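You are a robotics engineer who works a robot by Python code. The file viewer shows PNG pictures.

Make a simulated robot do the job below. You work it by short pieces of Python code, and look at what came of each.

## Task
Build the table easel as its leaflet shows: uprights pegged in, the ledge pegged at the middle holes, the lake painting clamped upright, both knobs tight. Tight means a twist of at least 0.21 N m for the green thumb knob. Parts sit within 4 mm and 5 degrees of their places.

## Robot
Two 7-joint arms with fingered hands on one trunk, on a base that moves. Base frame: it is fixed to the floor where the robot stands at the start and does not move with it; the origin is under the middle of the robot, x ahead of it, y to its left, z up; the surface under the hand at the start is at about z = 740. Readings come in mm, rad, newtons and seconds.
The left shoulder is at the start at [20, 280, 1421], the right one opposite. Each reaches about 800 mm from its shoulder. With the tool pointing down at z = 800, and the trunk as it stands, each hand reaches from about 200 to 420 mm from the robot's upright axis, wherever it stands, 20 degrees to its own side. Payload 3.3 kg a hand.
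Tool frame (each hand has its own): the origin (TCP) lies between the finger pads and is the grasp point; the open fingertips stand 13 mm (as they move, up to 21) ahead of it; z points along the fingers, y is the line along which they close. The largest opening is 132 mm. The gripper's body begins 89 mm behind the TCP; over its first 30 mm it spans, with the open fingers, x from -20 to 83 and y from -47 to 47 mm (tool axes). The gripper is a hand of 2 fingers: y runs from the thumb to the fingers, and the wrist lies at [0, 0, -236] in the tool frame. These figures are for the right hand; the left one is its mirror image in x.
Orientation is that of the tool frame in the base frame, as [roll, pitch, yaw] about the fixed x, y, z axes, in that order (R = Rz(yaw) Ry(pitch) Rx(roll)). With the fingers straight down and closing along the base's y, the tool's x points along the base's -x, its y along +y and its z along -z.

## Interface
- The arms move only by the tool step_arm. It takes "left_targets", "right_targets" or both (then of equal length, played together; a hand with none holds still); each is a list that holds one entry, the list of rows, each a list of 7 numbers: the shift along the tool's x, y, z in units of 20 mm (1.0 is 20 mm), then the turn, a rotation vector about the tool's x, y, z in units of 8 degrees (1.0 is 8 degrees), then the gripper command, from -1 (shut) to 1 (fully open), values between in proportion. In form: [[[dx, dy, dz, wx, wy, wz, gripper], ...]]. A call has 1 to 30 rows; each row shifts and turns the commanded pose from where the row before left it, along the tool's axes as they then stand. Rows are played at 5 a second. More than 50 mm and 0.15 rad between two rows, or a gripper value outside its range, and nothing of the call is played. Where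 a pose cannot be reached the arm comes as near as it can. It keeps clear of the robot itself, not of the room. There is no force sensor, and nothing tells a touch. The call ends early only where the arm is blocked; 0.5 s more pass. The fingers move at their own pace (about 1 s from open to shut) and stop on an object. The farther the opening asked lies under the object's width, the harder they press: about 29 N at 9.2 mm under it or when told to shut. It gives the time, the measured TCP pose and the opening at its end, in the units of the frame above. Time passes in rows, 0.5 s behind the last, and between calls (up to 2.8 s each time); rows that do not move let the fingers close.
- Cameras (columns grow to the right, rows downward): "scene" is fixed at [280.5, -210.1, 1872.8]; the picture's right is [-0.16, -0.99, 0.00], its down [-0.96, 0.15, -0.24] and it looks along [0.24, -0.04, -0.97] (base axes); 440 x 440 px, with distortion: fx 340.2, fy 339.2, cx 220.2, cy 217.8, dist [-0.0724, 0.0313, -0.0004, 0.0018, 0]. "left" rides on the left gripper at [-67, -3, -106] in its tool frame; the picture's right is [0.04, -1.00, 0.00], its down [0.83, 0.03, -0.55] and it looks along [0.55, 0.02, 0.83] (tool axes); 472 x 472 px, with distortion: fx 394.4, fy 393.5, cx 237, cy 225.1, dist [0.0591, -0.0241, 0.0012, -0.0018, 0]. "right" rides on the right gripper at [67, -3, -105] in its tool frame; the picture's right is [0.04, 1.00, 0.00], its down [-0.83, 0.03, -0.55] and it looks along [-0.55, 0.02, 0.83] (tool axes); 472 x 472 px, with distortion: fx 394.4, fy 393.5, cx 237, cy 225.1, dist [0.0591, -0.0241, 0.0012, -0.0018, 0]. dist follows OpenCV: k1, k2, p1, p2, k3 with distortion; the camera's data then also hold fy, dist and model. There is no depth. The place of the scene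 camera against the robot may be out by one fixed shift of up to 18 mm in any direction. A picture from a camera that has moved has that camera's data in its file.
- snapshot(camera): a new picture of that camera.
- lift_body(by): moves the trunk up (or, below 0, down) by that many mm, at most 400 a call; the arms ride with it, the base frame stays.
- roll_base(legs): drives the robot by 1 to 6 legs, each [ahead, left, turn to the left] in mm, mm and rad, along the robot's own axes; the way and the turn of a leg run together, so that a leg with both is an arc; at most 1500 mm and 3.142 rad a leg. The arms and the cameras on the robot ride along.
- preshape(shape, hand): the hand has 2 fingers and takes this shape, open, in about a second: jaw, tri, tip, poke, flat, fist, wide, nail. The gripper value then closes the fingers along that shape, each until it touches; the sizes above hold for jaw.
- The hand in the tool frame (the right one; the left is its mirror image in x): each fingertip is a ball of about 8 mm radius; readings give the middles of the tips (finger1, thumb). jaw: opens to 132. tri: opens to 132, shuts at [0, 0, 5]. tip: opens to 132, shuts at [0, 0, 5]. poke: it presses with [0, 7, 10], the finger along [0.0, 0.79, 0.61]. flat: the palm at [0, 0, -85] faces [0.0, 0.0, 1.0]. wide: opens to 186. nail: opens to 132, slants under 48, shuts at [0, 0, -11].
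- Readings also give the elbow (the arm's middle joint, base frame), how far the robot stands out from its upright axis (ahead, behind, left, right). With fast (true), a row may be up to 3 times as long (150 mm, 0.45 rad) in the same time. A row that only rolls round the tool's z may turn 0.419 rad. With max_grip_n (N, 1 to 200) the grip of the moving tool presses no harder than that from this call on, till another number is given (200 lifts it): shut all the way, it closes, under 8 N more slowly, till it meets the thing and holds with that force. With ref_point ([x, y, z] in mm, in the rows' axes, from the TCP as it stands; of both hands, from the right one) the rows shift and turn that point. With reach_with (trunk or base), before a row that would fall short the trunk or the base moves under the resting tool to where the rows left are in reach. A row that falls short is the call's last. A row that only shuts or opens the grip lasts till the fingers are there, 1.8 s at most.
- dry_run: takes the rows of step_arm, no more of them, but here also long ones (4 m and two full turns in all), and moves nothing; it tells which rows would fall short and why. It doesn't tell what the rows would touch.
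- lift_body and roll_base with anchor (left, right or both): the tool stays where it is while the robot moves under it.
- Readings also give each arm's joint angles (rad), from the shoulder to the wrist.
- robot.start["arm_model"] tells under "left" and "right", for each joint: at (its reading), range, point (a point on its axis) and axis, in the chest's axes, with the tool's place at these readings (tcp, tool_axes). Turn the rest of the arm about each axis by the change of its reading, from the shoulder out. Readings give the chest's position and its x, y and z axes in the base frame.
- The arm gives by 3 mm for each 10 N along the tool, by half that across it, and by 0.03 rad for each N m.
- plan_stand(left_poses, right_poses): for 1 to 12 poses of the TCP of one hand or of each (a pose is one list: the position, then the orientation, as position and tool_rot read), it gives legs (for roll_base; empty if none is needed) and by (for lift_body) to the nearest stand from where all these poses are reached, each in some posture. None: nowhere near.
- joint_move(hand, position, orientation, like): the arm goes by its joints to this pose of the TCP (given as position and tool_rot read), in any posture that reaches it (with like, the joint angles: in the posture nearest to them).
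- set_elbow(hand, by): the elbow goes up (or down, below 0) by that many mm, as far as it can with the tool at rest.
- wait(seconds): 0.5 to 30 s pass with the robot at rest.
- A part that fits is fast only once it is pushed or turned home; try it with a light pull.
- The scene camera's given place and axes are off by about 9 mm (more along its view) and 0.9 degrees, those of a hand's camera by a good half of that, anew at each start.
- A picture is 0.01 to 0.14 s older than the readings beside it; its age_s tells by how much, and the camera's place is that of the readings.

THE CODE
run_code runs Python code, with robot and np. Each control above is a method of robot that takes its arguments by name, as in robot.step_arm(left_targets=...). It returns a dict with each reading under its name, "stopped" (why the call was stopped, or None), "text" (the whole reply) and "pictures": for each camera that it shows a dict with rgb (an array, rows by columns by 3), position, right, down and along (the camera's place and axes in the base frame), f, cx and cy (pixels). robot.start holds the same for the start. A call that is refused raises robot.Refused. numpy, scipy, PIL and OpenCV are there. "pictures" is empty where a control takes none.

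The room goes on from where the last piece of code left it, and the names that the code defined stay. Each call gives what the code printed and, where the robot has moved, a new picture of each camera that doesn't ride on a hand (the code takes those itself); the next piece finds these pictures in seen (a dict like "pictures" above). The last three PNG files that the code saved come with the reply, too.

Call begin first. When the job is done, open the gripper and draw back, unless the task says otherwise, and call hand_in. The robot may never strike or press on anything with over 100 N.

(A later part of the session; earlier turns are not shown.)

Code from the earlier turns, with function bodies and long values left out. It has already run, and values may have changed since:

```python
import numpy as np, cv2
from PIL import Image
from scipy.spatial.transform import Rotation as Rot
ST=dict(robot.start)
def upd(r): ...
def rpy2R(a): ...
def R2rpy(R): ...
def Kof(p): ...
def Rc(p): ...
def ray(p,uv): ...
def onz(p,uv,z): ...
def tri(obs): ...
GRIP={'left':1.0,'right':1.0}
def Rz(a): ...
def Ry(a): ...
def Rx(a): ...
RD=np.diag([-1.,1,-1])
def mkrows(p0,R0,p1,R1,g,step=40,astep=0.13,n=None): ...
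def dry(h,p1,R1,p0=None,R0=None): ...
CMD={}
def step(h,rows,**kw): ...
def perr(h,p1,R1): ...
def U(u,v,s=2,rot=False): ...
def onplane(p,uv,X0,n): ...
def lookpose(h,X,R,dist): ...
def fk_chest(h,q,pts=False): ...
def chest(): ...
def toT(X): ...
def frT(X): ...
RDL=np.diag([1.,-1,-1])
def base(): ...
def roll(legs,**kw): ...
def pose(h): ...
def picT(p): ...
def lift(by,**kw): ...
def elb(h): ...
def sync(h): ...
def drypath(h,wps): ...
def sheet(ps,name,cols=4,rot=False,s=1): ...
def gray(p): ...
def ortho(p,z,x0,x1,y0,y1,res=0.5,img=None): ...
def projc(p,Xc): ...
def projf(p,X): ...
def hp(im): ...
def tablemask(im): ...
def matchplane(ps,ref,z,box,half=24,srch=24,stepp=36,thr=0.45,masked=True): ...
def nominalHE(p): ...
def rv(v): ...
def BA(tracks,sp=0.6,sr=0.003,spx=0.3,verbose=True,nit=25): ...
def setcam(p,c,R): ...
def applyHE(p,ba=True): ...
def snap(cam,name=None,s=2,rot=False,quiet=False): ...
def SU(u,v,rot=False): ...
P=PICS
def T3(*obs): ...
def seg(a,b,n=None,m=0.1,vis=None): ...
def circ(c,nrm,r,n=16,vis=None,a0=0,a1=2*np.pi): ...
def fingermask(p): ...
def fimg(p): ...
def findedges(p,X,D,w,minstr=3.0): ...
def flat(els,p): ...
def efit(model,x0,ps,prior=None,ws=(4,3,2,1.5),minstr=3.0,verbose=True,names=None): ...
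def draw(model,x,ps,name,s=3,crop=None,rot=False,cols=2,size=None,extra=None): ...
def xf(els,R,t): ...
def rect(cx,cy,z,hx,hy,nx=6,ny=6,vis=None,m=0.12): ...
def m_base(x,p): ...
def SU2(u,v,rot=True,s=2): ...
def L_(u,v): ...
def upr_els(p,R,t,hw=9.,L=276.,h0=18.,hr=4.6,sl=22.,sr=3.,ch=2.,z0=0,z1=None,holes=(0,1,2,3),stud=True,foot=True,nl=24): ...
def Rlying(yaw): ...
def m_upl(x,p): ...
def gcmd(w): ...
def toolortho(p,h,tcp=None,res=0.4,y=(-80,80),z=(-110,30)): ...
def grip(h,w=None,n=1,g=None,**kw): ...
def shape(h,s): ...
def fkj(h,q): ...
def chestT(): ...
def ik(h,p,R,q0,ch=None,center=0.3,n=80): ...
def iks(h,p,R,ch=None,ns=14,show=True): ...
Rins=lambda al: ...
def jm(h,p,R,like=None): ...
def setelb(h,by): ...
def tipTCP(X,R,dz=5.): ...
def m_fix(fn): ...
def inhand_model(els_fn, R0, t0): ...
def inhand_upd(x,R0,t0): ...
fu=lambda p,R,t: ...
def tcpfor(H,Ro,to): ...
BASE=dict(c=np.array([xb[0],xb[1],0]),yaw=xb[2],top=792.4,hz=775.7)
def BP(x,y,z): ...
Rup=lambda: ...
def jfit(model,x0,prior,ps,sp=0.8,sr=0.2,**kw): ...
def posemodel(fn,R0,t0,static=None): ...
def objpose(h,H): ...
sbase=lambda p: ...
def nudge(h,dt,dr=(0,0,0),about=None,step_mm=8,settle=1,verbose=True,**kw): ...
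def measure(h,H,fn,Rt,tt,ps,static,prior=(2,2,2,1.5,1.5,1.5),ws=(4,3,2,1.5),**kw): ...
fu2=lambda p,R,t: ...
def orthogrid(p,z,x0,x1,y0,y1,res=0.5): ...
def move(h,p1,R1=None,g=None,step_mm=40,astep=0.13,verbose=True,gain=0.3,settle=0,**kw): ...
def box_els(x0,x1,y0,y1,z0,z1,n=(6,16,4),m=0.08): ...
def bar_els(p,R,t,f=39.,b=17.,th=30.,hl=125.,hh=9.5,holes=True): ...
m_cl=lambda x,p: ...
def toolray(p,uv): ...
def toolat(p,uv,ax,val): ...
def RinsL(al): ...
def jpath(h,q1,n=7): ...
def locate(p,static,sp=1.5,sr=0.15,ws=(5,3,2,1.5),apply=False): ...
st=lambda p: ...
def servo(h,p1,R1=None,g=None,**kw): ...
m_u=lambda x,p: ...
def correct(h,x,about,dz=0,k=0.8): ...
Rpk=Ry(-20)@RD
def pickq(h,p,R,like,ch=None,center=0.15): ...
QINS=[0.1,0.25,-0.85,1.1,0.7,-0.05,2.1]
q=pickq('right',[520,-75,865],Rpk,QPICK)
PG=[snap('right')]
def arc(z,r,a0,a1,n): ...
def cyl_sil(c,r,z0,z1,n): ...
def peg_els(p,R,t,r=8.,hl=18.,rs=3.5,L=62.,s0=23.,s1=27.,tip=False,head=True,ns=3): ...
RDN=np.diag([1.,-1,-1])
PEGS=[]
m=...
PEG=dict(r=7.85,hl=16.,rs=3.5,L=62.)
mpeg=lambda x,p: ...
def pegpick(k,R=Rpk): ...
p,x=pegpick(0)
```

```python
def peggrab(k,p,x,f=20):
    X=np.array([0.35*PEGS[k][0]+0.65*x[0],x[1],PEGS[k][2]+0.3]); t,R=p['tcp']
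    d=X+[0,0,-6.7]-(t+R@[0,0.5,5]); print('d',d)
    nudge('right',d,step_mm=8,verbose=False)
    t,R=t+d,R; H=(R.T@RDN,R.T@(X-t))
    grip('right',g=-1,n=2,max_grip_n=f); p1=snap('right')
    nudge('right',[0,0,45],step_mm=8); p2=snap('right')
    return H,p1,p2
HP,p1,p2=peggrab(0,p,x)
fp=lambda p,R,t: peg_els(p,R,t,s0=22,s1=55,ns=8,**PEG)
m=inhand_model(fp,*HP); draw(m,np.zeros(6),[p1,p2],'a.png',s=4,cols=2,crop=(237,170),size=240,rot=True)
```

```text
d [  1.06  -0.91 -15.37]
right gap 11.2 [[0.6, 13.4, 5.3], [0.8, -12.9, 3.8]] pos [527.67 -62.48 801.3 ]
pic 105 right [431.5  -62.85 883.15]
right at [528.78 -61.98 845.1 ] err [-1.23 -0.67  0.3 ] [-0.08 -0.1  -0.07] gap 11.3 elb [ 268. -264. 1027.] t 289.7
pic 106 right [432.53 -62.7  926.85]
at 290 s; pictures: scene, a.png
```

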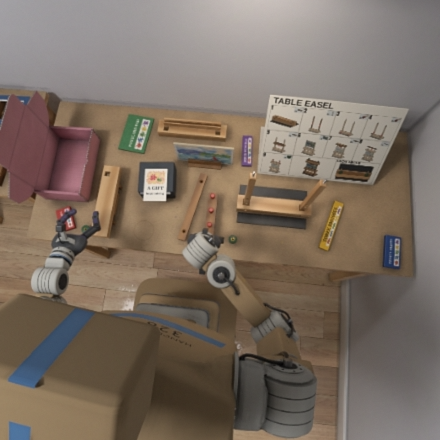

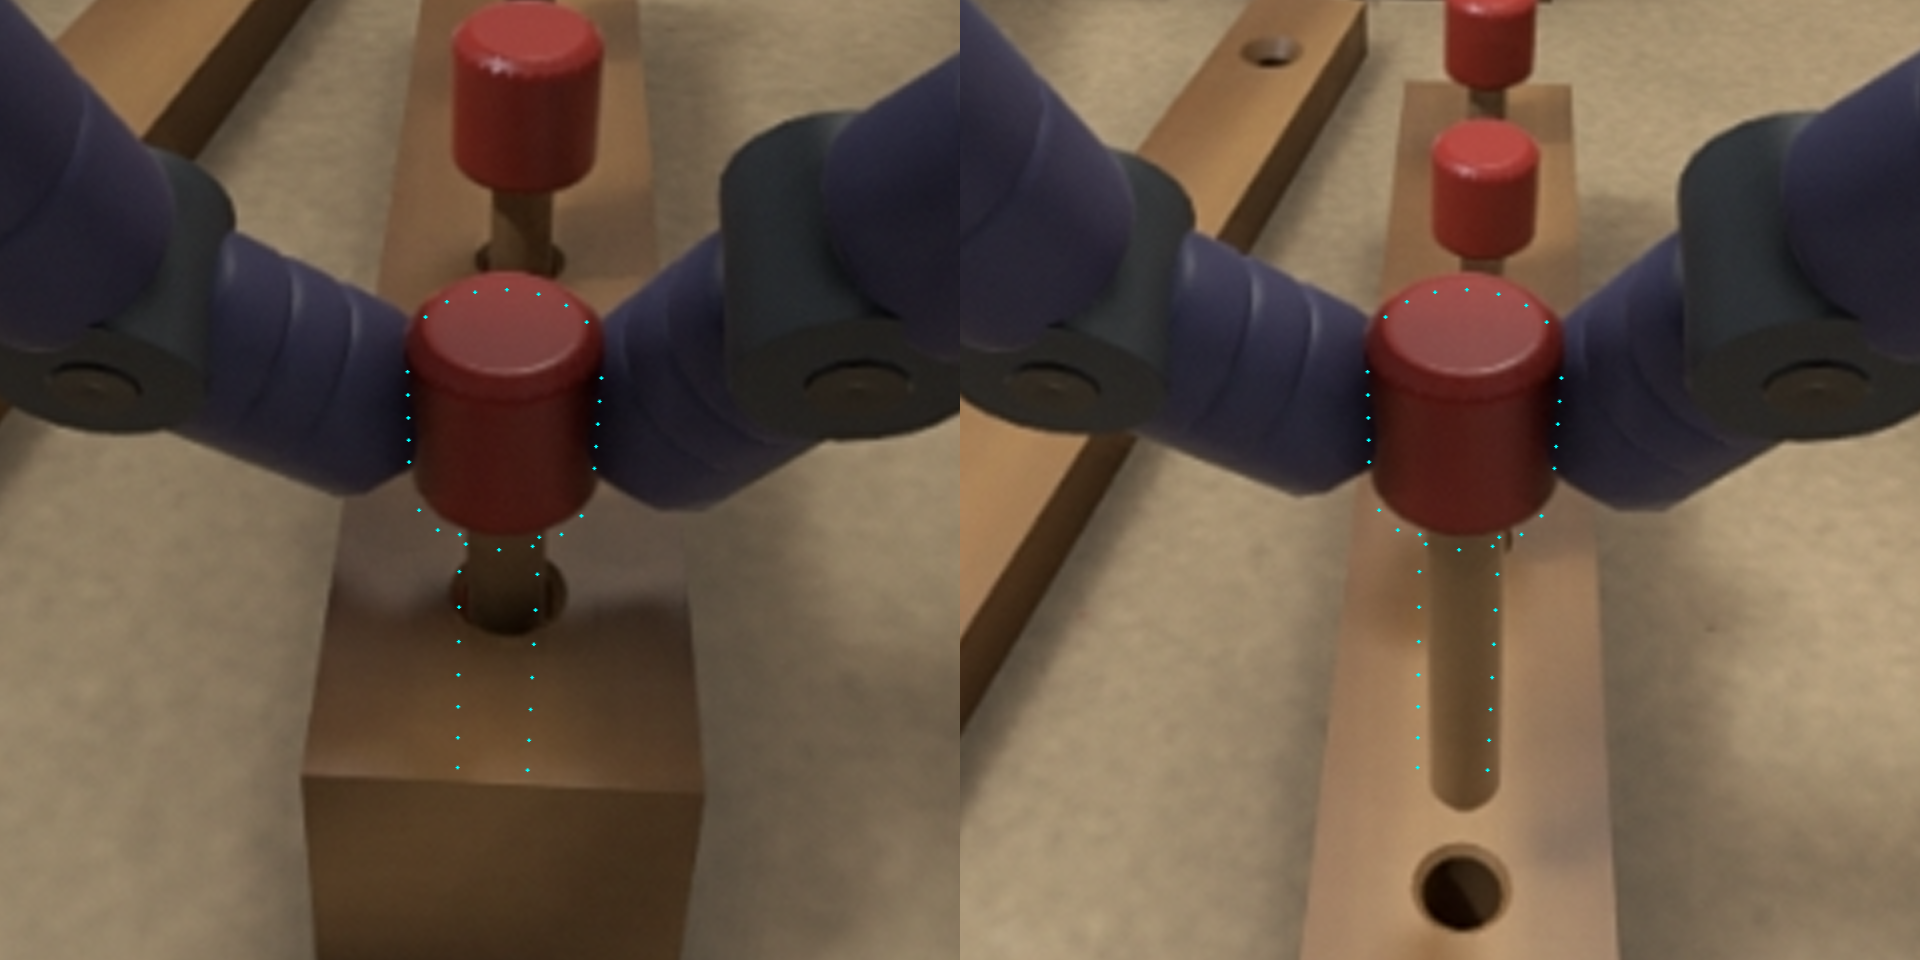

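```python
x=efit(m,np.zeros(6),[p2],prior=[1.5,1.5,1.5,3,3,3],ws=(5,3,2,1.5)); HP=inhand_upd(x,*HP)
Ri=Rins(20)
q=pickq('right',[545,-190,850],Ri,QINS); o=jpath('right',q)
Rv=Rz(-72)@Ry(-36)@RDL; Pv=lookpose('left',[625,-177,800],Rv,235); print(Pv,Pv-236*Rv[:,2])
print(ST['left_joint angles']); iks('left',Pv,Rv);
```

```text
fit n 28 med px 0.17 
 x [-0.31 -0.06 -1.75  1.18 -2.16 -0.44] 
 sd [0.32 0.08 0.48 0.98 1.64 2.84]
q [-0.25  0.39 -0.83  1.69  0.81 -0.17  1.88] err 0.0 margin 0.66 elbow [ 138. -328. 1037.]
tcp / wrist / elbow
 [[ 525.  -61.  847.  444.  -62. 1069.  267. -261. 1029.]
 [ 531.  -52.  827.  433.  -80. 1041.  245. -273. 1025.]
 [ 540.  -57.  815.  419.  -99. 1014.  223. -284. 1023.]
 [ 550.  -76.  811.  400. -120.  988.  201. -295. 1023.]
 [ 556. -107.  815.  378. -143.  966.  180. -306. 1026.]
 [ 555. -147.  828.  352. -166.  946.  159. -318. 1030.]
 [ 545. -190.  850.  323. -190.  931.  138. -328. 1037.]]
[594.62 -77.93 835.79] [ 551.75   54.   1026.72]
[-0.518, 0.087, -0.218, 2.244, 0.284, -0.653, 1.485]
  q [ 1.07 -0.2  -1.76  0.76 -0.56 -0.05 -0.42] margin 0.21 elbow [ 431.  239. 1169.]
  q [ 0.77 -0.23 -0.9   0.68 -0.72 -0.51 -1.22] margin 0.17 elbow [ 394.  235. 1121.]
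at 290 s; pictures: none, as the robot has not moved
```

```python
print(drypath('right',[([528,-62,870],Rpk),([535,-215,880],Rpk)]))
move('right',[528,-62,868],Rpk,step_mm=25); move('right',[535,-215,880],Rpk,step_mm=30)
q=pickq('right',[545,-215,870],Ri,QINS); o=jpath('right',q)
```

```text
every row is in reach
right fingertips at the last pose, as now bent (base frame): [[467.0, -332.0, 875.0], [460.0, -357.0, 876.0]]
right at [529.17 -62.71 867.4 ] err [-1.17  0.71  0.6 ] [-0.09 -0.12 -0.07] gap 11.3 elb [ 270. -257. 1027.] t 290.4
right at [ 535.61 -214.29  877.8 ] err [-0.61 -0.71  2.2 ] [-0.41 -0.12 -0.3 ] gap 11.3 elb [ 197. -239. 1015.] t 292.0
q [-0.27  0.48 -0.81  1.8   0.8  -0.23  1.89] err 0.0 margin 0.67 elbow [ 135. -356. 1048.]
tcp / wrist / elbow
 [[ 532. -214.  880.  451. -214. 1102.  196. -239. 1017.]
 [ 556. -199.  871.  444. -206. 1079.  186. -258. 1018.]
 [ 572. -192.  863.  431. -200. 1053.  175. -278. 1020.]
 [ 579. -191.  858.  413. -197. 1026.  165. -298. 1024.]
 [ 576. -196.  856.  388. -198.  999.  154. -317. 1030.]
 [ 565. -205.  860.  358. -204.  973.  144. -337. 1038.]
 [ 545. -215.  870.  323. -215.  951.  135. -356. 1048.]]
at 292 s; pictures: scene
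```

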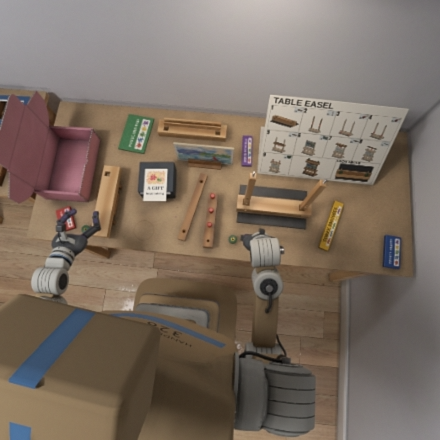

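```python
jm('right',[545,-215,870],Ri,q)
def Rpeg(): return Rz(BASE['yaw'])@Ry(-90)@RDN   # z -> +x
print(Rpeg())
def pegtcp(H,X):   # X = place of the head's top centre ; keep the hand's roll level
    ax=Rpeg()[:,2]; R=Rz(BASE['yaw'])@Ri; a=R@H[0][:,2]; v=np.cross(a,ax); R=rv(v/max(np.linalg.norm(v),1e-9)*np.arcsin(np.linalg.norm(v)))@R
    return np.array(X)-R@H[1],R
HOLE={'bL':(-24.1,95.29,775.7),'bR':(-24.1,-95.29,775.7),'uL':(-9,95.29,831.6),'uR':(-9,-95.29,831.6)}
def hpos(k,gap): # head-top position with the tip 'gap' before the face
    x,y,z=HOLE[k]; return BP(x-gap-PEG['L'],y,z)
pP,RP=pegtcp(HP,hpos('bL',18)); print(pP)
move('right',pP+[-10,0,40],RP,step_mm=25,gain=0.4); servo('right',pP,RP,step_mm=15)
q=pickq('left',[560,60,920],Rv,[0.8,0,-1,1.1,-0.6,-0.6,-1.0]); o=jpath('left',q)
```

```text
Traceback (most recent call last):
  File "code77", line 2, in <module>
    jm('right',[545,-215,870],Ri,q)
    ~~^^^^^^^^^^^^^^^^^^^^^^^^^^^^^
  File "code35", line 4, in jm
    r=robot.joint_move(hand=h,position=[float(v) for v in RT@np.array(p,float)],orientation=[float(v) for v in R2rpy(RT@R)],**kw); upd(r)
Refused: it found no way there; nothing moved
at 292 s; pictures: scene
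```

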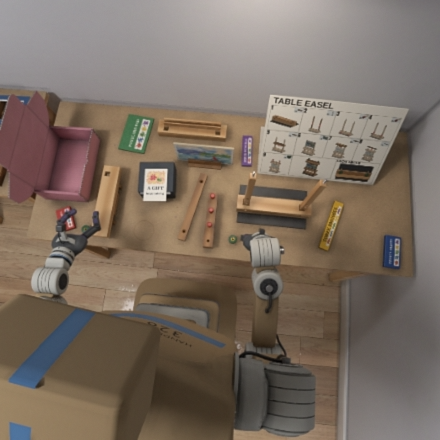

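```python
print(ST['right_joint angles'])
wps=[([545,-225,875],Rpk@Rz(90)),([550,-225,870],Rins(55)),([545,-215,860],Rins(20))]
t=drypath('right',wps); print(t)
if 'every row' in t:
    for w in wps: move('right',*w,astep=0.14); print(ST['right_joint angles'])
```

```text
[-0.068, 0.007, -0.054, 2.068, -0.138, -1.648, -1.381]
right hand would fall short: row 5 (row 5: the arm would meet the robot's body; short by 15.0 mm and 0.611 rad; another posture of the arm reaches the last pose; with reach_with the robot looks for a place from which the rows are in reach)
right fingertips at the last pose, as now bent (base frame): [[472.0, -360.0, 858.0], [478.0, -335.0, 859.0]]
at 292 s; pictures: scene
```

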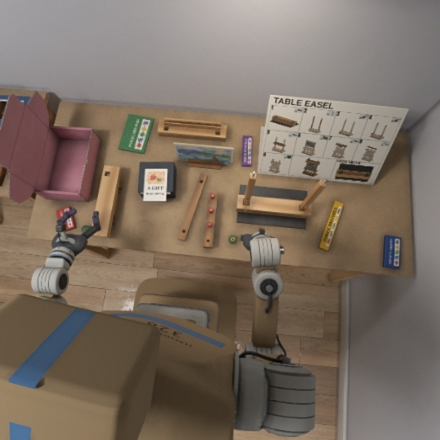

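```python
for y in (-260,-300):
    wps=[([545,y,875],Rpk@Rz(90)),([555,y,870],Rins(55)),([560,y,850],Rins(20)),([572,y,790],Rins(20)),([572,-177,780],Rins(20)),([636,-177,777],Rins(20))]
    print(y,drypath('right',wps)); print(drypath('right',wps[:4]))
print(ST['stands out'])
```

```text
-260 right hand would fall short: row 4, 5, 6, 7, 8 (row 4: the arm would meet the robot's body; short by 6.0 mm and 0.82 rad; another posture of the arm reaches the last pose; with reach_with the robot looks for a place from which the rows are in reach)
right fingertips at the last pose, as now bent (base frame): [[570.0, -347.0, 776.0], [576.0, -322.0, 776.0]]
right hand would fall short: row 4, 5, 6 (row 4: the arm would meet the robot's body; short by 6.0 mm and 0.82 rad; another posture of the arm reaches the last pose; with reach_with the robot looks for a place from which the rows are in reach)
right fingertips at the last pose, as now bent (base frame): [[487.0, -411.0, 788.0], [493.0, -386.0, 789.0]]
-300 right hand would fall short: row 4, 5, 6, 7, 8 (row 4: the arm would meet the robot's body; short by 5.0 mm and 0.733 rad; another posture of the arm reaches the last pose; with reach_with the robot looks for a place from which the rows are in reach)
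right fingertips at the last pose, as now bent (base frame): [[570.0, -347.0, 776.0], [576.0, -322.0, 776.0]]
right hand would fall short: row 4, 5, 6 (row 4: the arm would meet the robot's body; short by 5.0 mm and 0.733 rad; another posture of the arm reaches the last pose; with reach_with the robot looks for a place from which the rows are in reach)
right fingertips at the last pose, as now bent (base frame): [[477.0, -450.0, 789.0], [482.0, -424.0, 789.0]]
[389.0, 304.0, 354.0, 333.0]
at 292 s; pictures: scene
```

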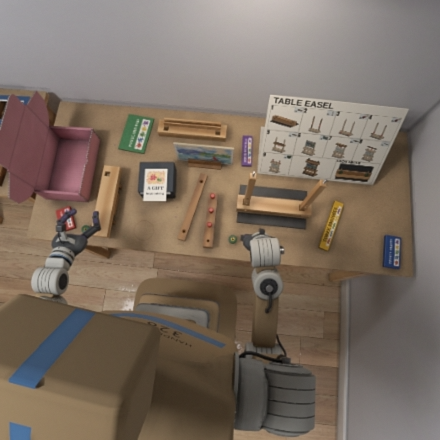

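```python
r=setelb('right',25)
y=-230
wps=[([545,y,875],Rpk@Rz(90)),([555,y,870],Rins(55)),([560,y,850],Rins(20)),([572,y,790],Rins(20)),([572,-177,780],Rins(20)),([636,-177,777],Rins(20))]
print(y,drypath('right',wps))
```

```text
None [0.169, 0.368, -0.735, 2.009, 1.237, -1.717, -2.009] [ 259. -326. 1040.] (array([-1.01,  1.31,  1.74]), array([0.04, 0.15, 0.08]))
-230 right hand would fall short: row 5 (row 5: the arm would meet the robot's body; short by 20.0 mm and 0.611 rad; another posture of the arm reaches the last pose; with reach_with the robot looks for a place from which the rows are in reach)
right fingertips at the last pose, as now bent (base frame): [[570.0, -347.0, 776.0], [576.0, -322.0, 776.0]]
at 294 s; pictures: scene
```

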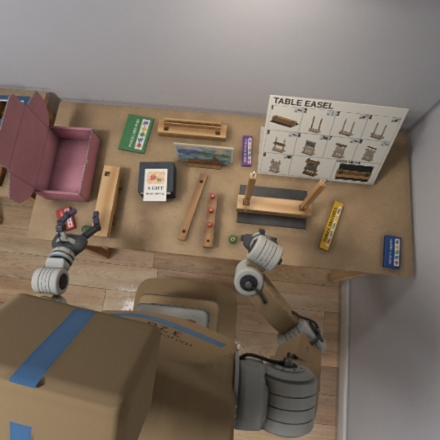

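```python
def dryfine(h,wps,st=60,ast=0.15,short=True):
    p0,R0=CMD[h]; rows=[]; ends=[]
    for p1,R1 in wps:
        rr=Rot.from_matrix(R0.T@R1).as_rotvec(); pure=np.linalg.norm(rr[:2])<0.02
        rows+=mkrows(p0,R0,p1,R1,GRIP[h],st,0.4 if pure else ast); p0,R0=np.array(p1,float),R1; ends.append(len(rows))
    t=robot.dry_run(**{h+'_targets':[rows]})['text'].split('\n')[0]
    return str(ends)+' '+t[:260]
for X in ([560,-230,850],[590,-230,850],[560,-300,850],[570,-230,810]):
    wps=[([545,-225,875],Rpk@Rz(90)),([550,-225,870],Rins(70)),(X,Rins(20))]
    print(X,dryfine('right',wps))
```

```text
[560, -230, 850] [4, 8, 14] every row is in reach
[590, -230, 850] [4, 8, 14] every row is in reach
[560, -300, 850] [4, 8, 14] every row is in reach
[570, -230, 810] [4, 8, 14] every row is in reach
at 294 s; pictures: scene
```

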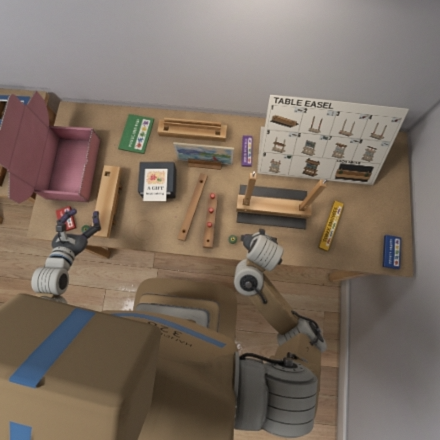

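```python
wps=[([545,-225,875],Rpk@Rz(90)),([550,-225,870],Rins(70)),([560,-230,835],Rins(20))]
for w in wps: move('right',*w,astep=0.14); print(ST['right_joint angles'])
def Rpeg(): return Rz(BASE['yaw'])@Ry(-90)@RDN   # z -> +x
def pegtcp(H,X):   # X = place of the head's top centre
    ax=Rpeg()[:,2]; R=Rz(BASE['yaw'])@Ri; a=R@H[0][:,2]; v=np.cross(a,ax); R=rv(v/max(np.linalg.norm(v),1e-9)*np.arcsin(np.linalg.norm(v)))@R
    return np.array(X)-R@H[1],R
HOLE={'bL':(-24.1,95.29,775.7),'bR':(-24.1,-95.29,775.7),'uL':(-9,95.29,831.6),'uR':(-9,-95.29,831.6)}
def hpos(k,gap):
    x,y,z=HOLE[k]; return BP(x-gap-PEG['L'],y,z)
pP,RP=pegtcp(HP,hpos('bL',18)); print(pP,Rpeg()[:,2])
t=dryfine('right',[(pP+[-5,0,30],RP),(pP,RP),(pP+[64,0,0],RP)],st=20); print(t)
q=pickq('left',[560,60,920],Rv,[0.8,0,-1,1.1,-0.6,-0.6,-1.0]); o=jpath('left',q)
```

```text
right at [ 545.08 -225.86  874.7 ] err [-0.08  0.86  0.3 ] [0.34 0.26 0.2 ] gap 11.2 elb [ 252. -310. 1032.] t 296.5
[0.141, 0.311, -0.625, 1.97, 1.201, -1.689, -0.517]
right at [ 548.38 -224.26  870.9 ] err [ 1.62 -0.74 -0.9 ] [-0.14  0.05  0.05] gap 11.2 elb [ 252. -301. 1031.] t 299.3
[0.138, 0.265, -0.581, 1.936, 1.215, -1.672, 0.986]
right at [ 559.88 -230.22  836.8 ] err [ 0.12  0.22 -1.8 ] [0.07 0.24 0.18] gap 11.2 elb [  96. -212. 1034.] t 301.9
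[-0.433, -0.105, 0.094, 1.667, -0.099, 0.0, 1.477]
[ 570.31 -176.9   777.03] [ 1.  0. -0.]
[4, 6, 10] every row is in reach
q [ 0.92  0.39 -1.2   1.64 -1.02 -0.42 -0.43] err 0.0 margin 0.45 elbow [ 416.  412. 1149.]
tcp / wrist / elbow
 [[ 537.  304.  936.  332.  302. 1054.   67.  343. 1044.]
 [ 589.  180.  985.  380.  253. 1066.  133.  354. 1024.]
 [ 595.   72. 1021.  413.  210. 1081.  201.  364. 1020.]
 [ 573.   -3. 1028.  436.  179. 1091.  266.  376. 1032.]
 [ 547.  -33. 1002.  458.  164. 1096.  326.  387. 1059.]
 [ 540.  -11.  958.  484.  169. 1100.  377.  399. 1099.]
 [ 560.   60.  920.  517.  192. 1111.  416.  412. 1149.]]
at 302 s; pictures: scene
```

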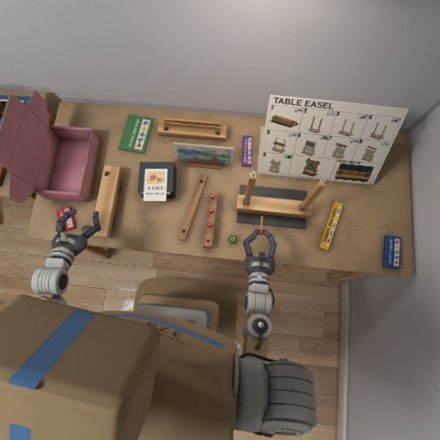

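```python
move('right',pP+[-5,0,30],RP,step_mm=25,gain=0.4); servo('right',pP,RP,step_mm=15)
jm('left',[560,60,920],Rv,q)
Pv=lookpose('left',[625,-177,800],Rv,265); print(Pv,dryfine('left',[(Pv,Rv)]))
move('left',Pv,Rv,g=gcmd(100),step_mm=25,settle=2)
pa=snap('right'); pb=snap('left')
Ro,to=objpose('right',HP)
draw(lambda x,p: fp(p,Ro,to)+sbase(p),0,[pa,pb],'a.png',s=2,cols=2)
```

```text
right at [ 565.17 -177.42  806.1 ] err [0.14 0.52 0.93] [ 0.08 -0.37  0.12] gap 11.2 elb [ 118. -188. 1032.] t 302.9
right at [ 569.15 -176.05  776.4 ] err [ 1.16 -0.84  0.63] [0.02 0.09 0.18] gap 11.2 elb [ 140. -192. 1024.] t 304.4
left jm None (array([ 1.03, -0.6 , -0.7 ]), array([ 0.19,  0.09, -0.19])) [0.901, 0.407, -1.166, 1.686, -1.035, -0.445, -0.421] [ 415.  415. 1147.]
[586.51 -51.02 846.28] [3] every row is in reach
left at [586.34 -51.63 846.5 ] err [ 0.17  0.61 -0.22] [ 0.28  0.01 -0.06] gap 96.0 elb [ 420.  290. 1130.] t 309.0
pic 107 right [ 484.56 -174.72  868.24]
pic 108 left [555.38  57.31 897.61]
at 309 s; pictures: scene, a.png
```

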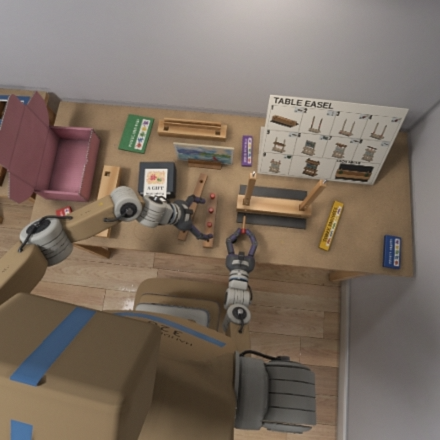

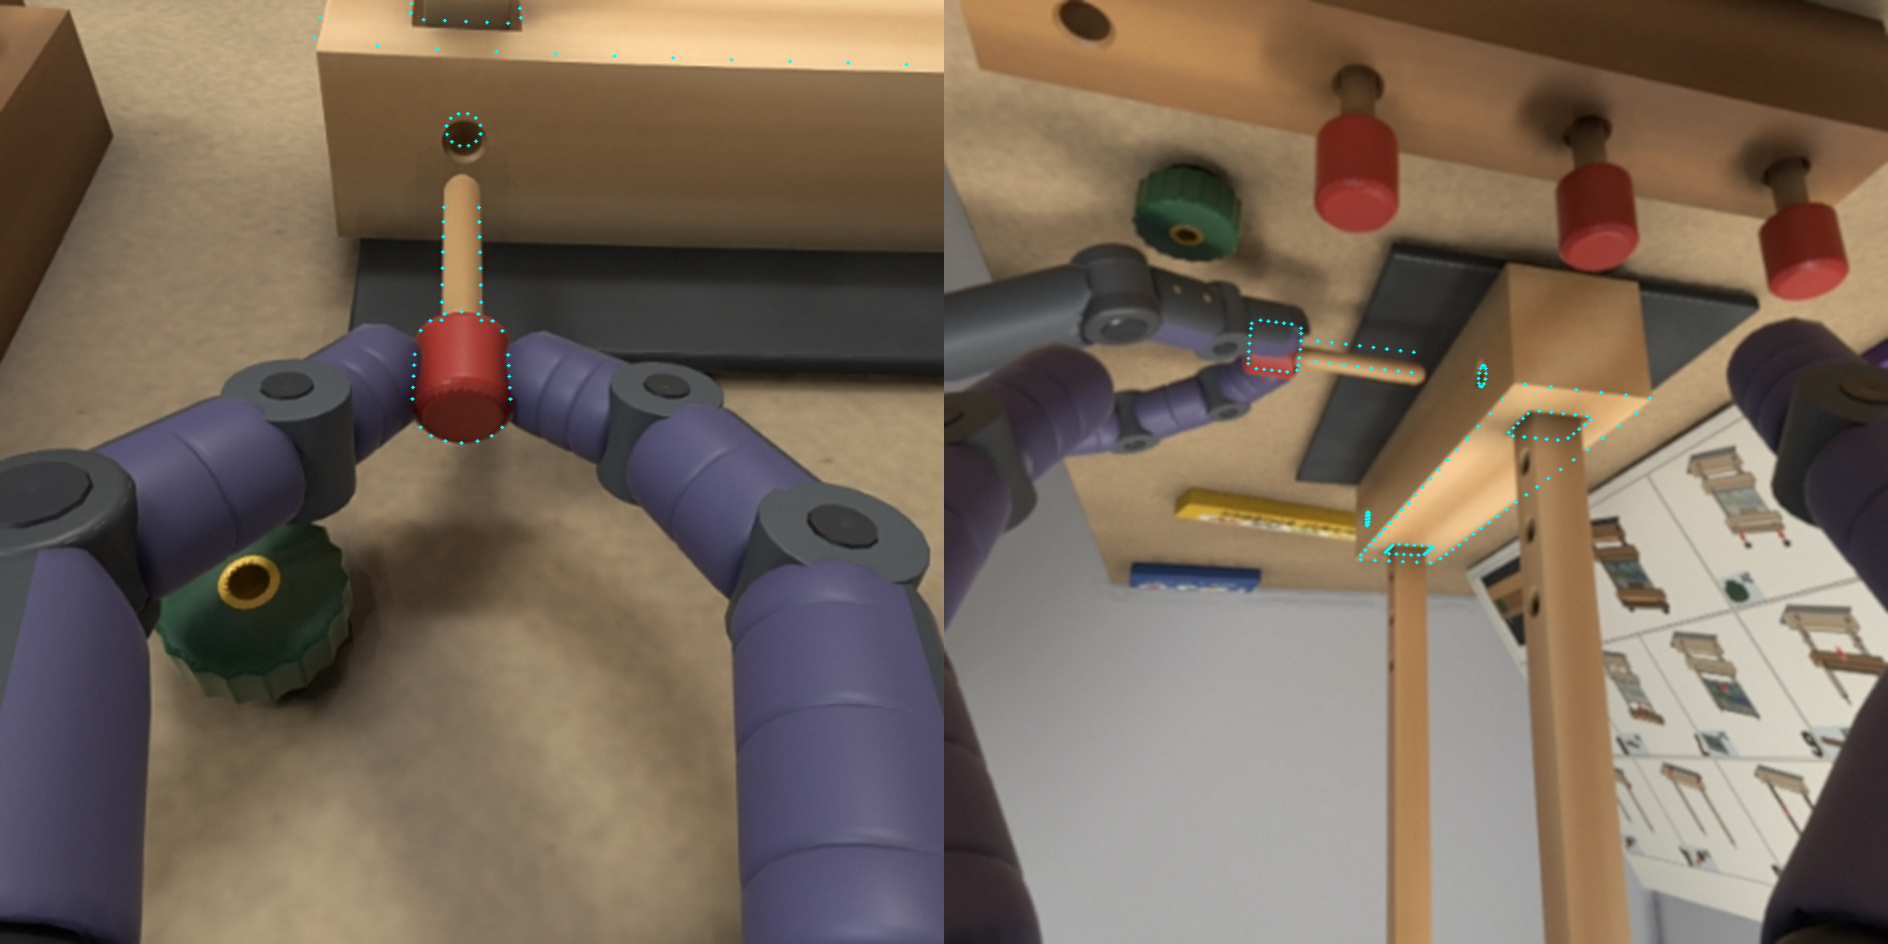

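```python
def zoom(p,X,size=80,s=8):
    c=projf(p,X)[0] if len(X)==3 else np.array(X); n=p['rgb'].shape[0]; c=np.clip(c,size//2,n-size//2).astype(int)
    return cv2.resize(p['rgb'][c[1]-size//2:c[1]+size//2,c[0]-size//2:c[0]+size//2],None,fx=s,fy=s,interpolation=cv2.INTER_CUBIC)
Hh=BP(*HOLE['bL'])
Image.fromarray(np.hstack([zoom(pa,Hh,60,10),zoom(pb,Hh+[-35,0,0],150,4),zoom(P[25],Hh,60,10)[::-1,::-1]])).save('a.png')
```

```text
at 309 s; pictures: a.png
```

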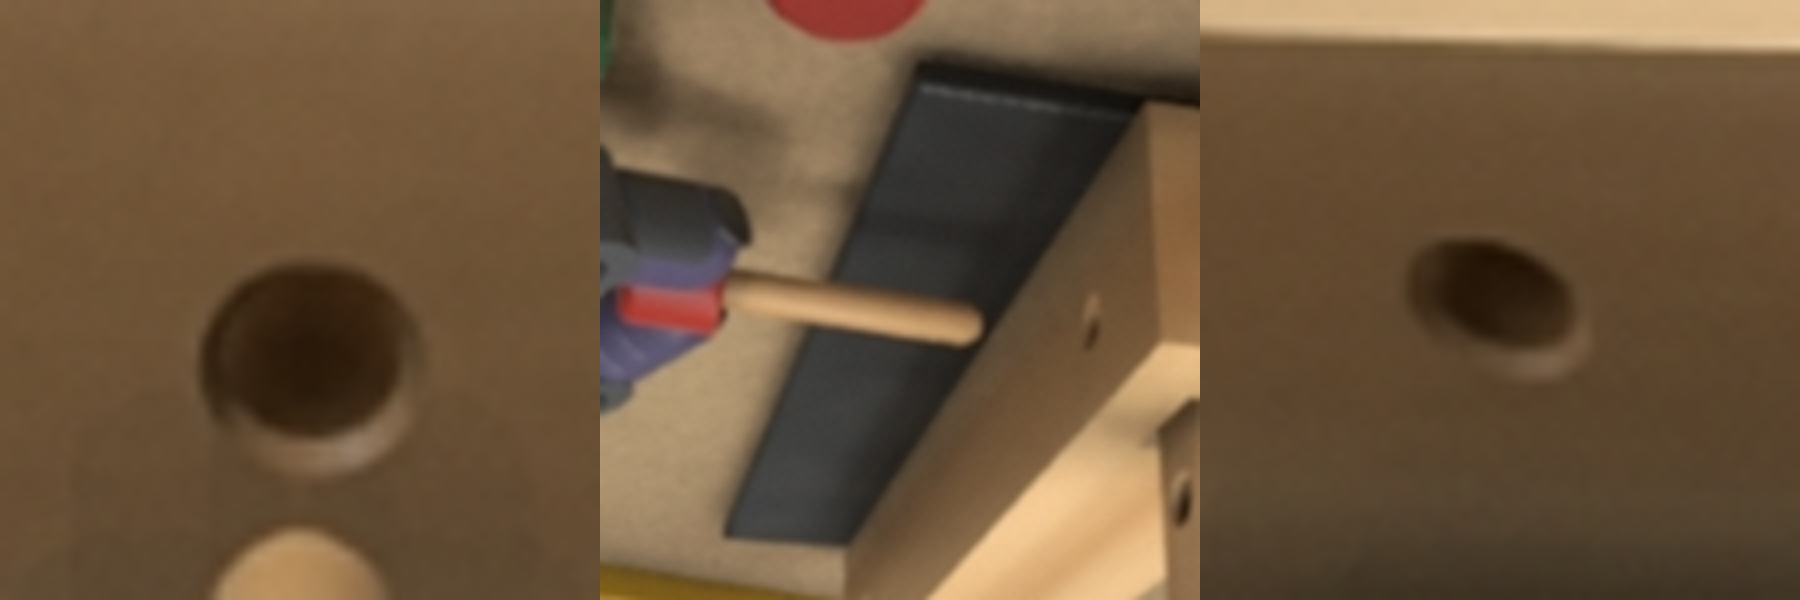

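```python
def base_els(p,R,t,hw=24.,hl=125.,zb=-46.,pf=60.,pb=70.,ph=120.,so=11.5,d=95.,hz=-18.,holes=True,sock=True):
    # origin: centre of the top face
    E=rect(0,0,0,hw,hl,6,30,m=0.04)
    for sy in(-1,1):
        E.append(seg([-hw,sy*hl,zb],[-hw,sy*hl,0],6,0.1,[[-1,0,0],[0,sy,0]])); E.append(seg([hw,sy*hl,zb],[hw,sy*hl,0],6,0.1,[0,sy,0]))
        E.append(seg([-pf,sy*ph,zb],[-hw-4,sy*ph,zb],5,0.1) if (R.T@(p['position']-t))[1]*sy<ph else seg([-pf,sy*ph,zb],[-hw-4,sy*ph,zb],5,0.1,[0,0,-1]))
        if sock: E+=[seg([-so,sy*d-so,0],[-so,sy*d+so,0],5,0.12)]
        if holes: E+=[circ([-hw,sy*d,hz],[1,0,0],5.3,14,vis=[-1,0,0])]
    E.append(seg([-hw,-ph,zb],[-hw,ph,zb],24,0.04,[-1,0,0]))
    return xf(E,R,t)
mb=lambda x,p: base_els(p,Rz(x[3]),np.array(x[:3]),hw=x[4],hl=x[5],zb=x[6],ph=x[7],so=x[8],d=x[9],holes=False)
ps=[P[i] for i in (8,9,10,12,13,14,16,19,20,21,22,25,26,55,64,94,102)]
xB,m,xa=jfit(mb,[670.93,-272.43,792.5,0.14,24.1,125.4,-46,120,11.6,95.3],[1,1,1,0.3,.5,.5,2,2,.5,.5],ps,sp=0.3,sr=0.06,verbose=False); print(xB)
sb=lambda p: mb(xB,p)
import copy
for p,uvc in [(pa,(312,367)),(P[25],None)]:
    q_=dict(p); locate(q_,sb,apply=True); c=np.clip(projf(p,Hh)[0],30,442).astype(int)
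    uv=(c-30+(np.array(uvc)+.5)/10-.5) if uvc else (c-30+(599-np.array([1498-1200,308])+.5)/10-.5)
    print(onplane(q_,uv,np.array(xB[:3])+Rz(xB[3])@[-xB[4],0,0],Rz(xB[3])@[1,0,0])-xB[:3], q_['position']-p['position'])
```

```text
[ 670.82 -272.42  792.22    0.11   24.14  125.43  -44.15  119.74   11.51   95.3 ]
[-24.33  95.16 -17.92] [-0.24  0.12  0.88]
[-24.33  95.34 -17.86] [-0.08  0.18 -0.17]
at 309 s; pictures: none, as the robot has not moved
```

```python
BASE.update(c=np.array([xB[0],xB[1],0]),yaw=xB[3],top=xB[2]); ZH=xB[2]-17.95
HOLE={'bL':(-24.14,95.28,ZH),'bR':(-24.14,-95.28,ZH),'uL':(-9,95.28,ZH+56.1),'uR':(-9,-95.28,ZH+56.1)}
def sbase(p): return base_els(p,Rz(BASE['yaw']),BASE['c']+[0,0,BASE['top']],hw=xB[4],hl=xB[5],zb=xB[6],ph=xB[7],so=xB[8],d=xB[9],hz=-17.95,holes=False)
def relocated(p,static,**kw):
    q_=dict(p); locate(q_,static,apply=True,**kw); return q_
qa=relocated(pa,sbase); qb=relocated(pb,sbase); print(qa['position']-pa['position'],qb['position']-pb['position'])
tipX,e=tri([(qa,U(462,184)),(qb,U(1420-944,375))]); print('tip',tipX,e)
def pegmodel(k,side=('left',),s1=None,free=False):
    X0=BP(*HOLE[k])
    def m(x,p):   # x: tip offset from hole mouth (3), tilt about y, about z (deg), [rs, L]
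        g=dict(PEG)
        if free: g.update(rs=x[5],L=x[6])
        R=rv(np.radians([0,x[3],x[4]]))@Rpeg(); t=X0+x[:3]-R[:,2]*g['L']
        hi=min(g['L']-4,g['L']-x[0]-3) if s1 is None else s1
        if p['cam'] in side:
            E=peg_els(p,R,t,head=False,s0=20,s1=hi,ns=12,**g)
            if x[0]<-1:
                c=R.T@(p['position']-t); az=np.arctan2(c[1],c[0]); n=np.array([-np.sin(az),np.cos(az),0]); E+=xf([seg(-1.2*n+[0,0,g['L']],1.2*n+[0,0,g['L']],3,0)],R,t)
            return E
        return peg_els(p,R,t,s0=25,s1=hi,ns=10,**g)
    return m
m=pegmodel('bL',free=True)
x0=np.r_[tipX+[2,0,0]-BP(*HOLE['bL']),-1.5,0,3.7,62]
x=efit(m,x0,[qa,qb],prior=[3,3,3,3,3,0.3,2]); draw(lambda x,p:m(x,p)+sbase(p),x,[qa,qb],'a.png',s=4,cols=2,crop=BP(*HOLE['bL'])+[-40,0,0],size=230)
```

```text
[-0.24  0.12  0.88] [0.6  1.15 0.32]
tip [ 624.67 -176.8   777.93] [0.06, 0.06]
fit n 61 med px 0.21 
 x [-20.49   0.56   4.05  -3.51   0.34   3.49  60.33] 
 sd [0.18 0.06 0.21 0.42 0.13 0.03 0.26]
at 309 s; pictures: a.png
```

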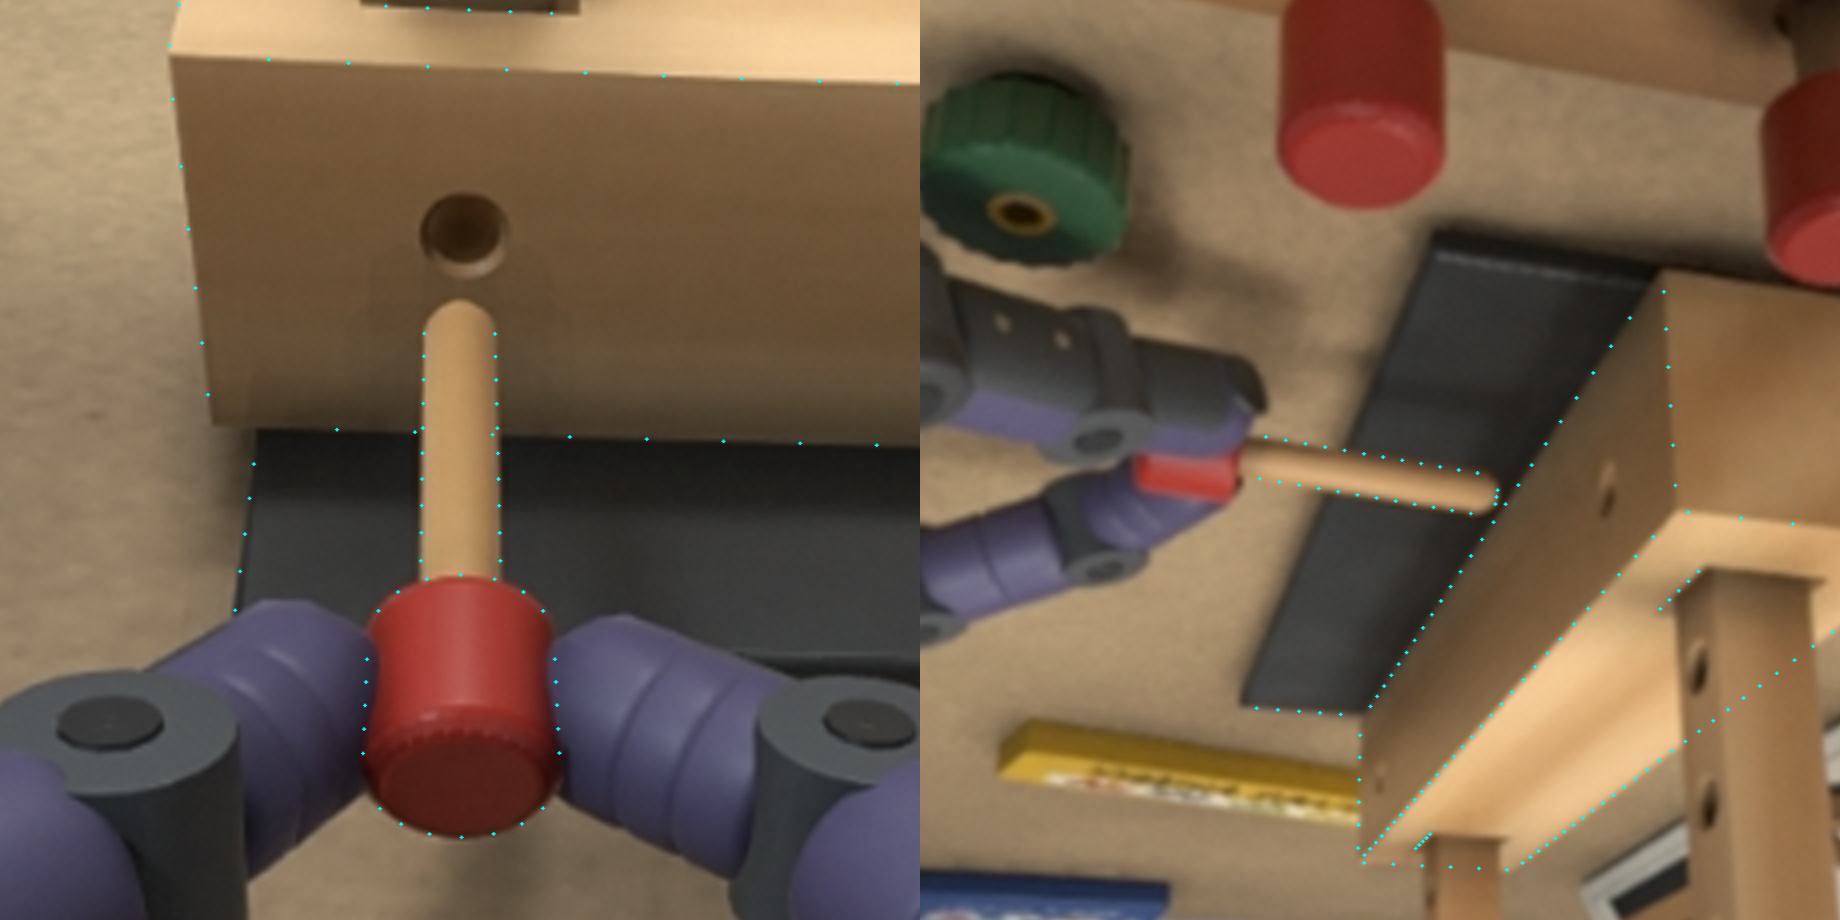

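```python
PEG['L']=60.3
def pegcorrect(k,x,gap,kk=1.0):
    nudge('right',[-gap-x[0],-kk*x[1],-kk*x[2]],[0,-kk*x[3],-kk*x[4]],BP(*HOLE[k])+x[:3],step_mm=6,verbose=False)
def pegmeasure(k,x0,static=None,name='a.png',ws=(4,3,2,1.5),size=200):
    static=static or sbase
    pa=snap('right',quiet=True); pb=snap('left',quiet=True); qa=relocated(pa,static); qb=relocated(pb,static)
    print('cam shifts',qa['position']-pa['position'],qb['position']-pb['position'],'arm err',perr('right',*CMD['right'])[0])
    m=pegmodel(k); x=efit(m,x0,[qa,qb],prior=[2,2,2,2,2],ws=ws)
    draw(lambda x,p:m(x,p)+static(p),x,[qa,qb],name,s=4,cols=2,crop=BP(*HOLE[k])+[-35,0,0],size=size); return x
pegcorrect('bL',x,5); x=pegmeasure('bL',[-5,0,0,0,0])
```

```text
cam shifts [ 0.22  1.44 -0.17] [0.71 1.08 0.22] arm err [-0.    0.64  0.38]
fit n 60 med px 0.26 
 x [-4.55  0.79  0.35  0.49  0.23] 
 sd [0.13 0.07 0.22 0.36 0.13]
at 310 s; pictures: scene, a.png
```

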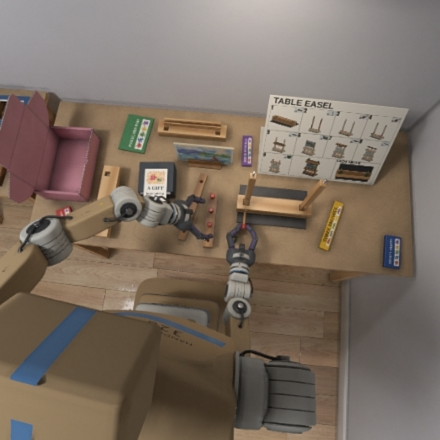

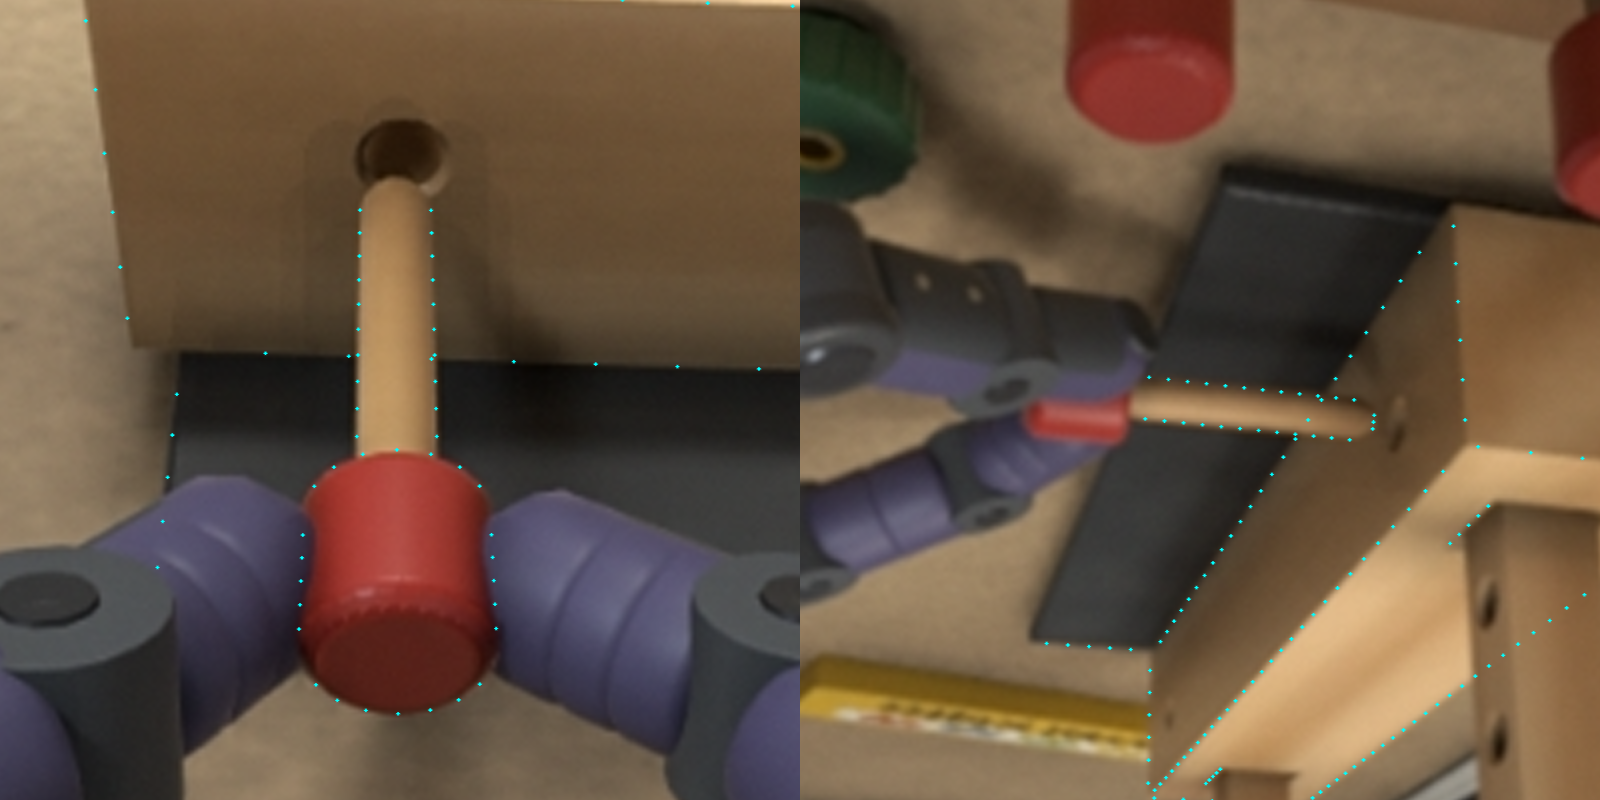

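```python
pegcorrect('bL',x,1,0.75)
def baseshift(p0,p1,static=None):
    a=relocated(p0,static or sbase); q_=dict(p1); setcam(q_,a['position'],Rc(a))
    return q_
pref=relocated(snap('left',quiet=True),sbase)
def push(h,d,n,lim=2.5):
    for i in range(n):
        nudge(h,np.array(d,float),step_mm=3,verbose=False); e=perr(h,*CMD[h])[0]; print('pos',pose(h)[0],'lag',e,'gap',ST[h+'_finger_gap'])
        if e@np.array(d)/np.linalg.norm(d)>lim: return False
    return True
push('right',[6,0,0],4)
x=pegmeasure('bL',[23,0,0,0,0])
```

```text
pos [ 594.99 -177.92  774.5 ] lag [0.15 0.53 1.16] gap 11.2
pos [ 599.59 -177.73  775.1 ] lag [1.54 0.35 0.56] gap 11.2
pos [ 606.33 -177.4   776.4 ] lag [ 0.8   0.02 -0.74] gap 11.2
pos [ 612.2  -176.89  774.4 ] lag [ 0.94 -0.5   1.26] gap 11.2
cam shifts [1.38 0.7  0.54] [0.63 1.1  0.31] arm err [ 0.94 -0.5   1.26]
fit n 54 med px 0.10 
 x [23.09  0.02 -0.12 -0.1  -0.43] 
 sd [0.22 0.14 0.49 0.81 0.23]
at 314 s; pictures: scene, a.png
```

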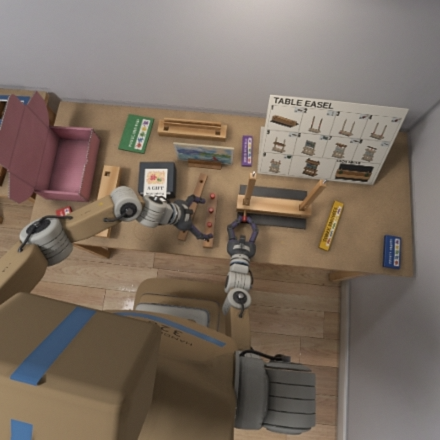

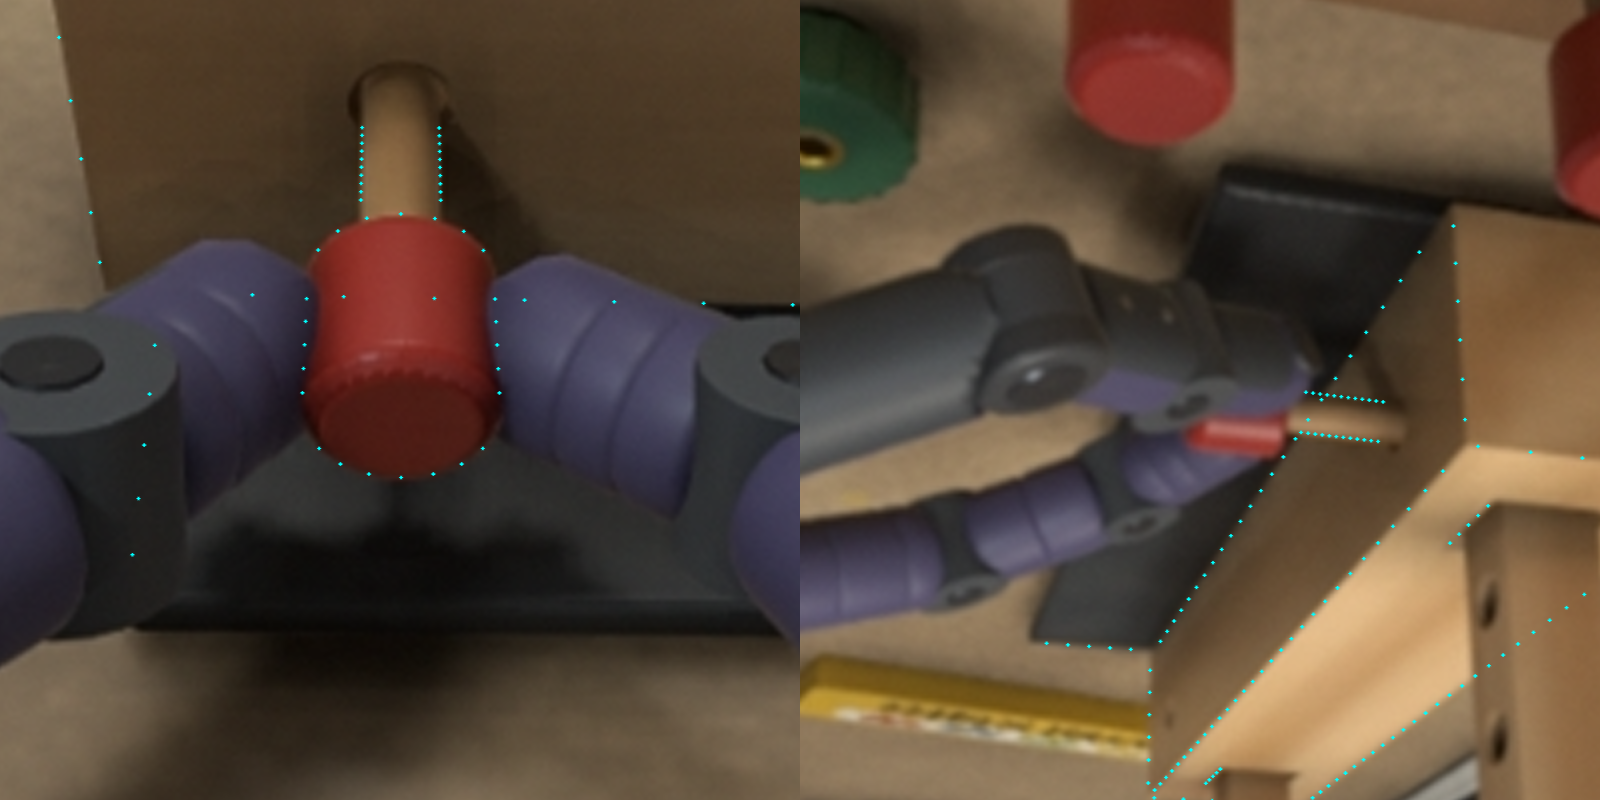

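```python
push('right',[4.5,0,0],4)
x=pegmeasure('bL',[41,0,0,0,0])
```

```text
pos [ 617.12 -176.72  775.3 ] lag [ 0.52 -0.66  0.36] gap 11.2
pos [ 621.65 -176.66  775.1 ] lag [ 0.48 -0.72  0.56] gap 11.2
pos [ 626.26 -176.48  774.9 ] lag [ 0.38 -0.9   0.76] gap 11.2
pos [ 631.1  -176.03  774.2 ] lag [ 0.03 -1.36  1.46] gap 10.8
cam shifts [0.42 0.5  0.8 ] [0.77 1.05 0.36] arm err [ 0.03 -1.36  1.46]
Traceback (most recent call last):
  File "code89", line 3, in <module>
    x=pegmeasure('bL',[41,0,0,0,0])
  File "code87", line 9, in pegmeasure
    m=pegmodel(k); x=efit(m,x0,[qa,qb],prior=[2,2,2,2,2],ws=ws)
                     ~~~~^^^^^^^^^^^^^^^^^^^^^^^^^^^^^^^^^^^^^^
  File "code24", line 45, in efit
    X,D,V=flat(model(x,p),p); q,nr,ok,b=findedges(p,X,D,w,minstr); data.append((p,q,nr,ok&V))
          ~~~~^^^^^^^^^^^^^^
  File "code24", line 34, in flat
    X=np.vstack([e[0] for e in els]);D=np.vstack([e[1] for e in els]);V=[]
ValueError: need at least one array to concatenate
at 318 s; pictures: scene
```

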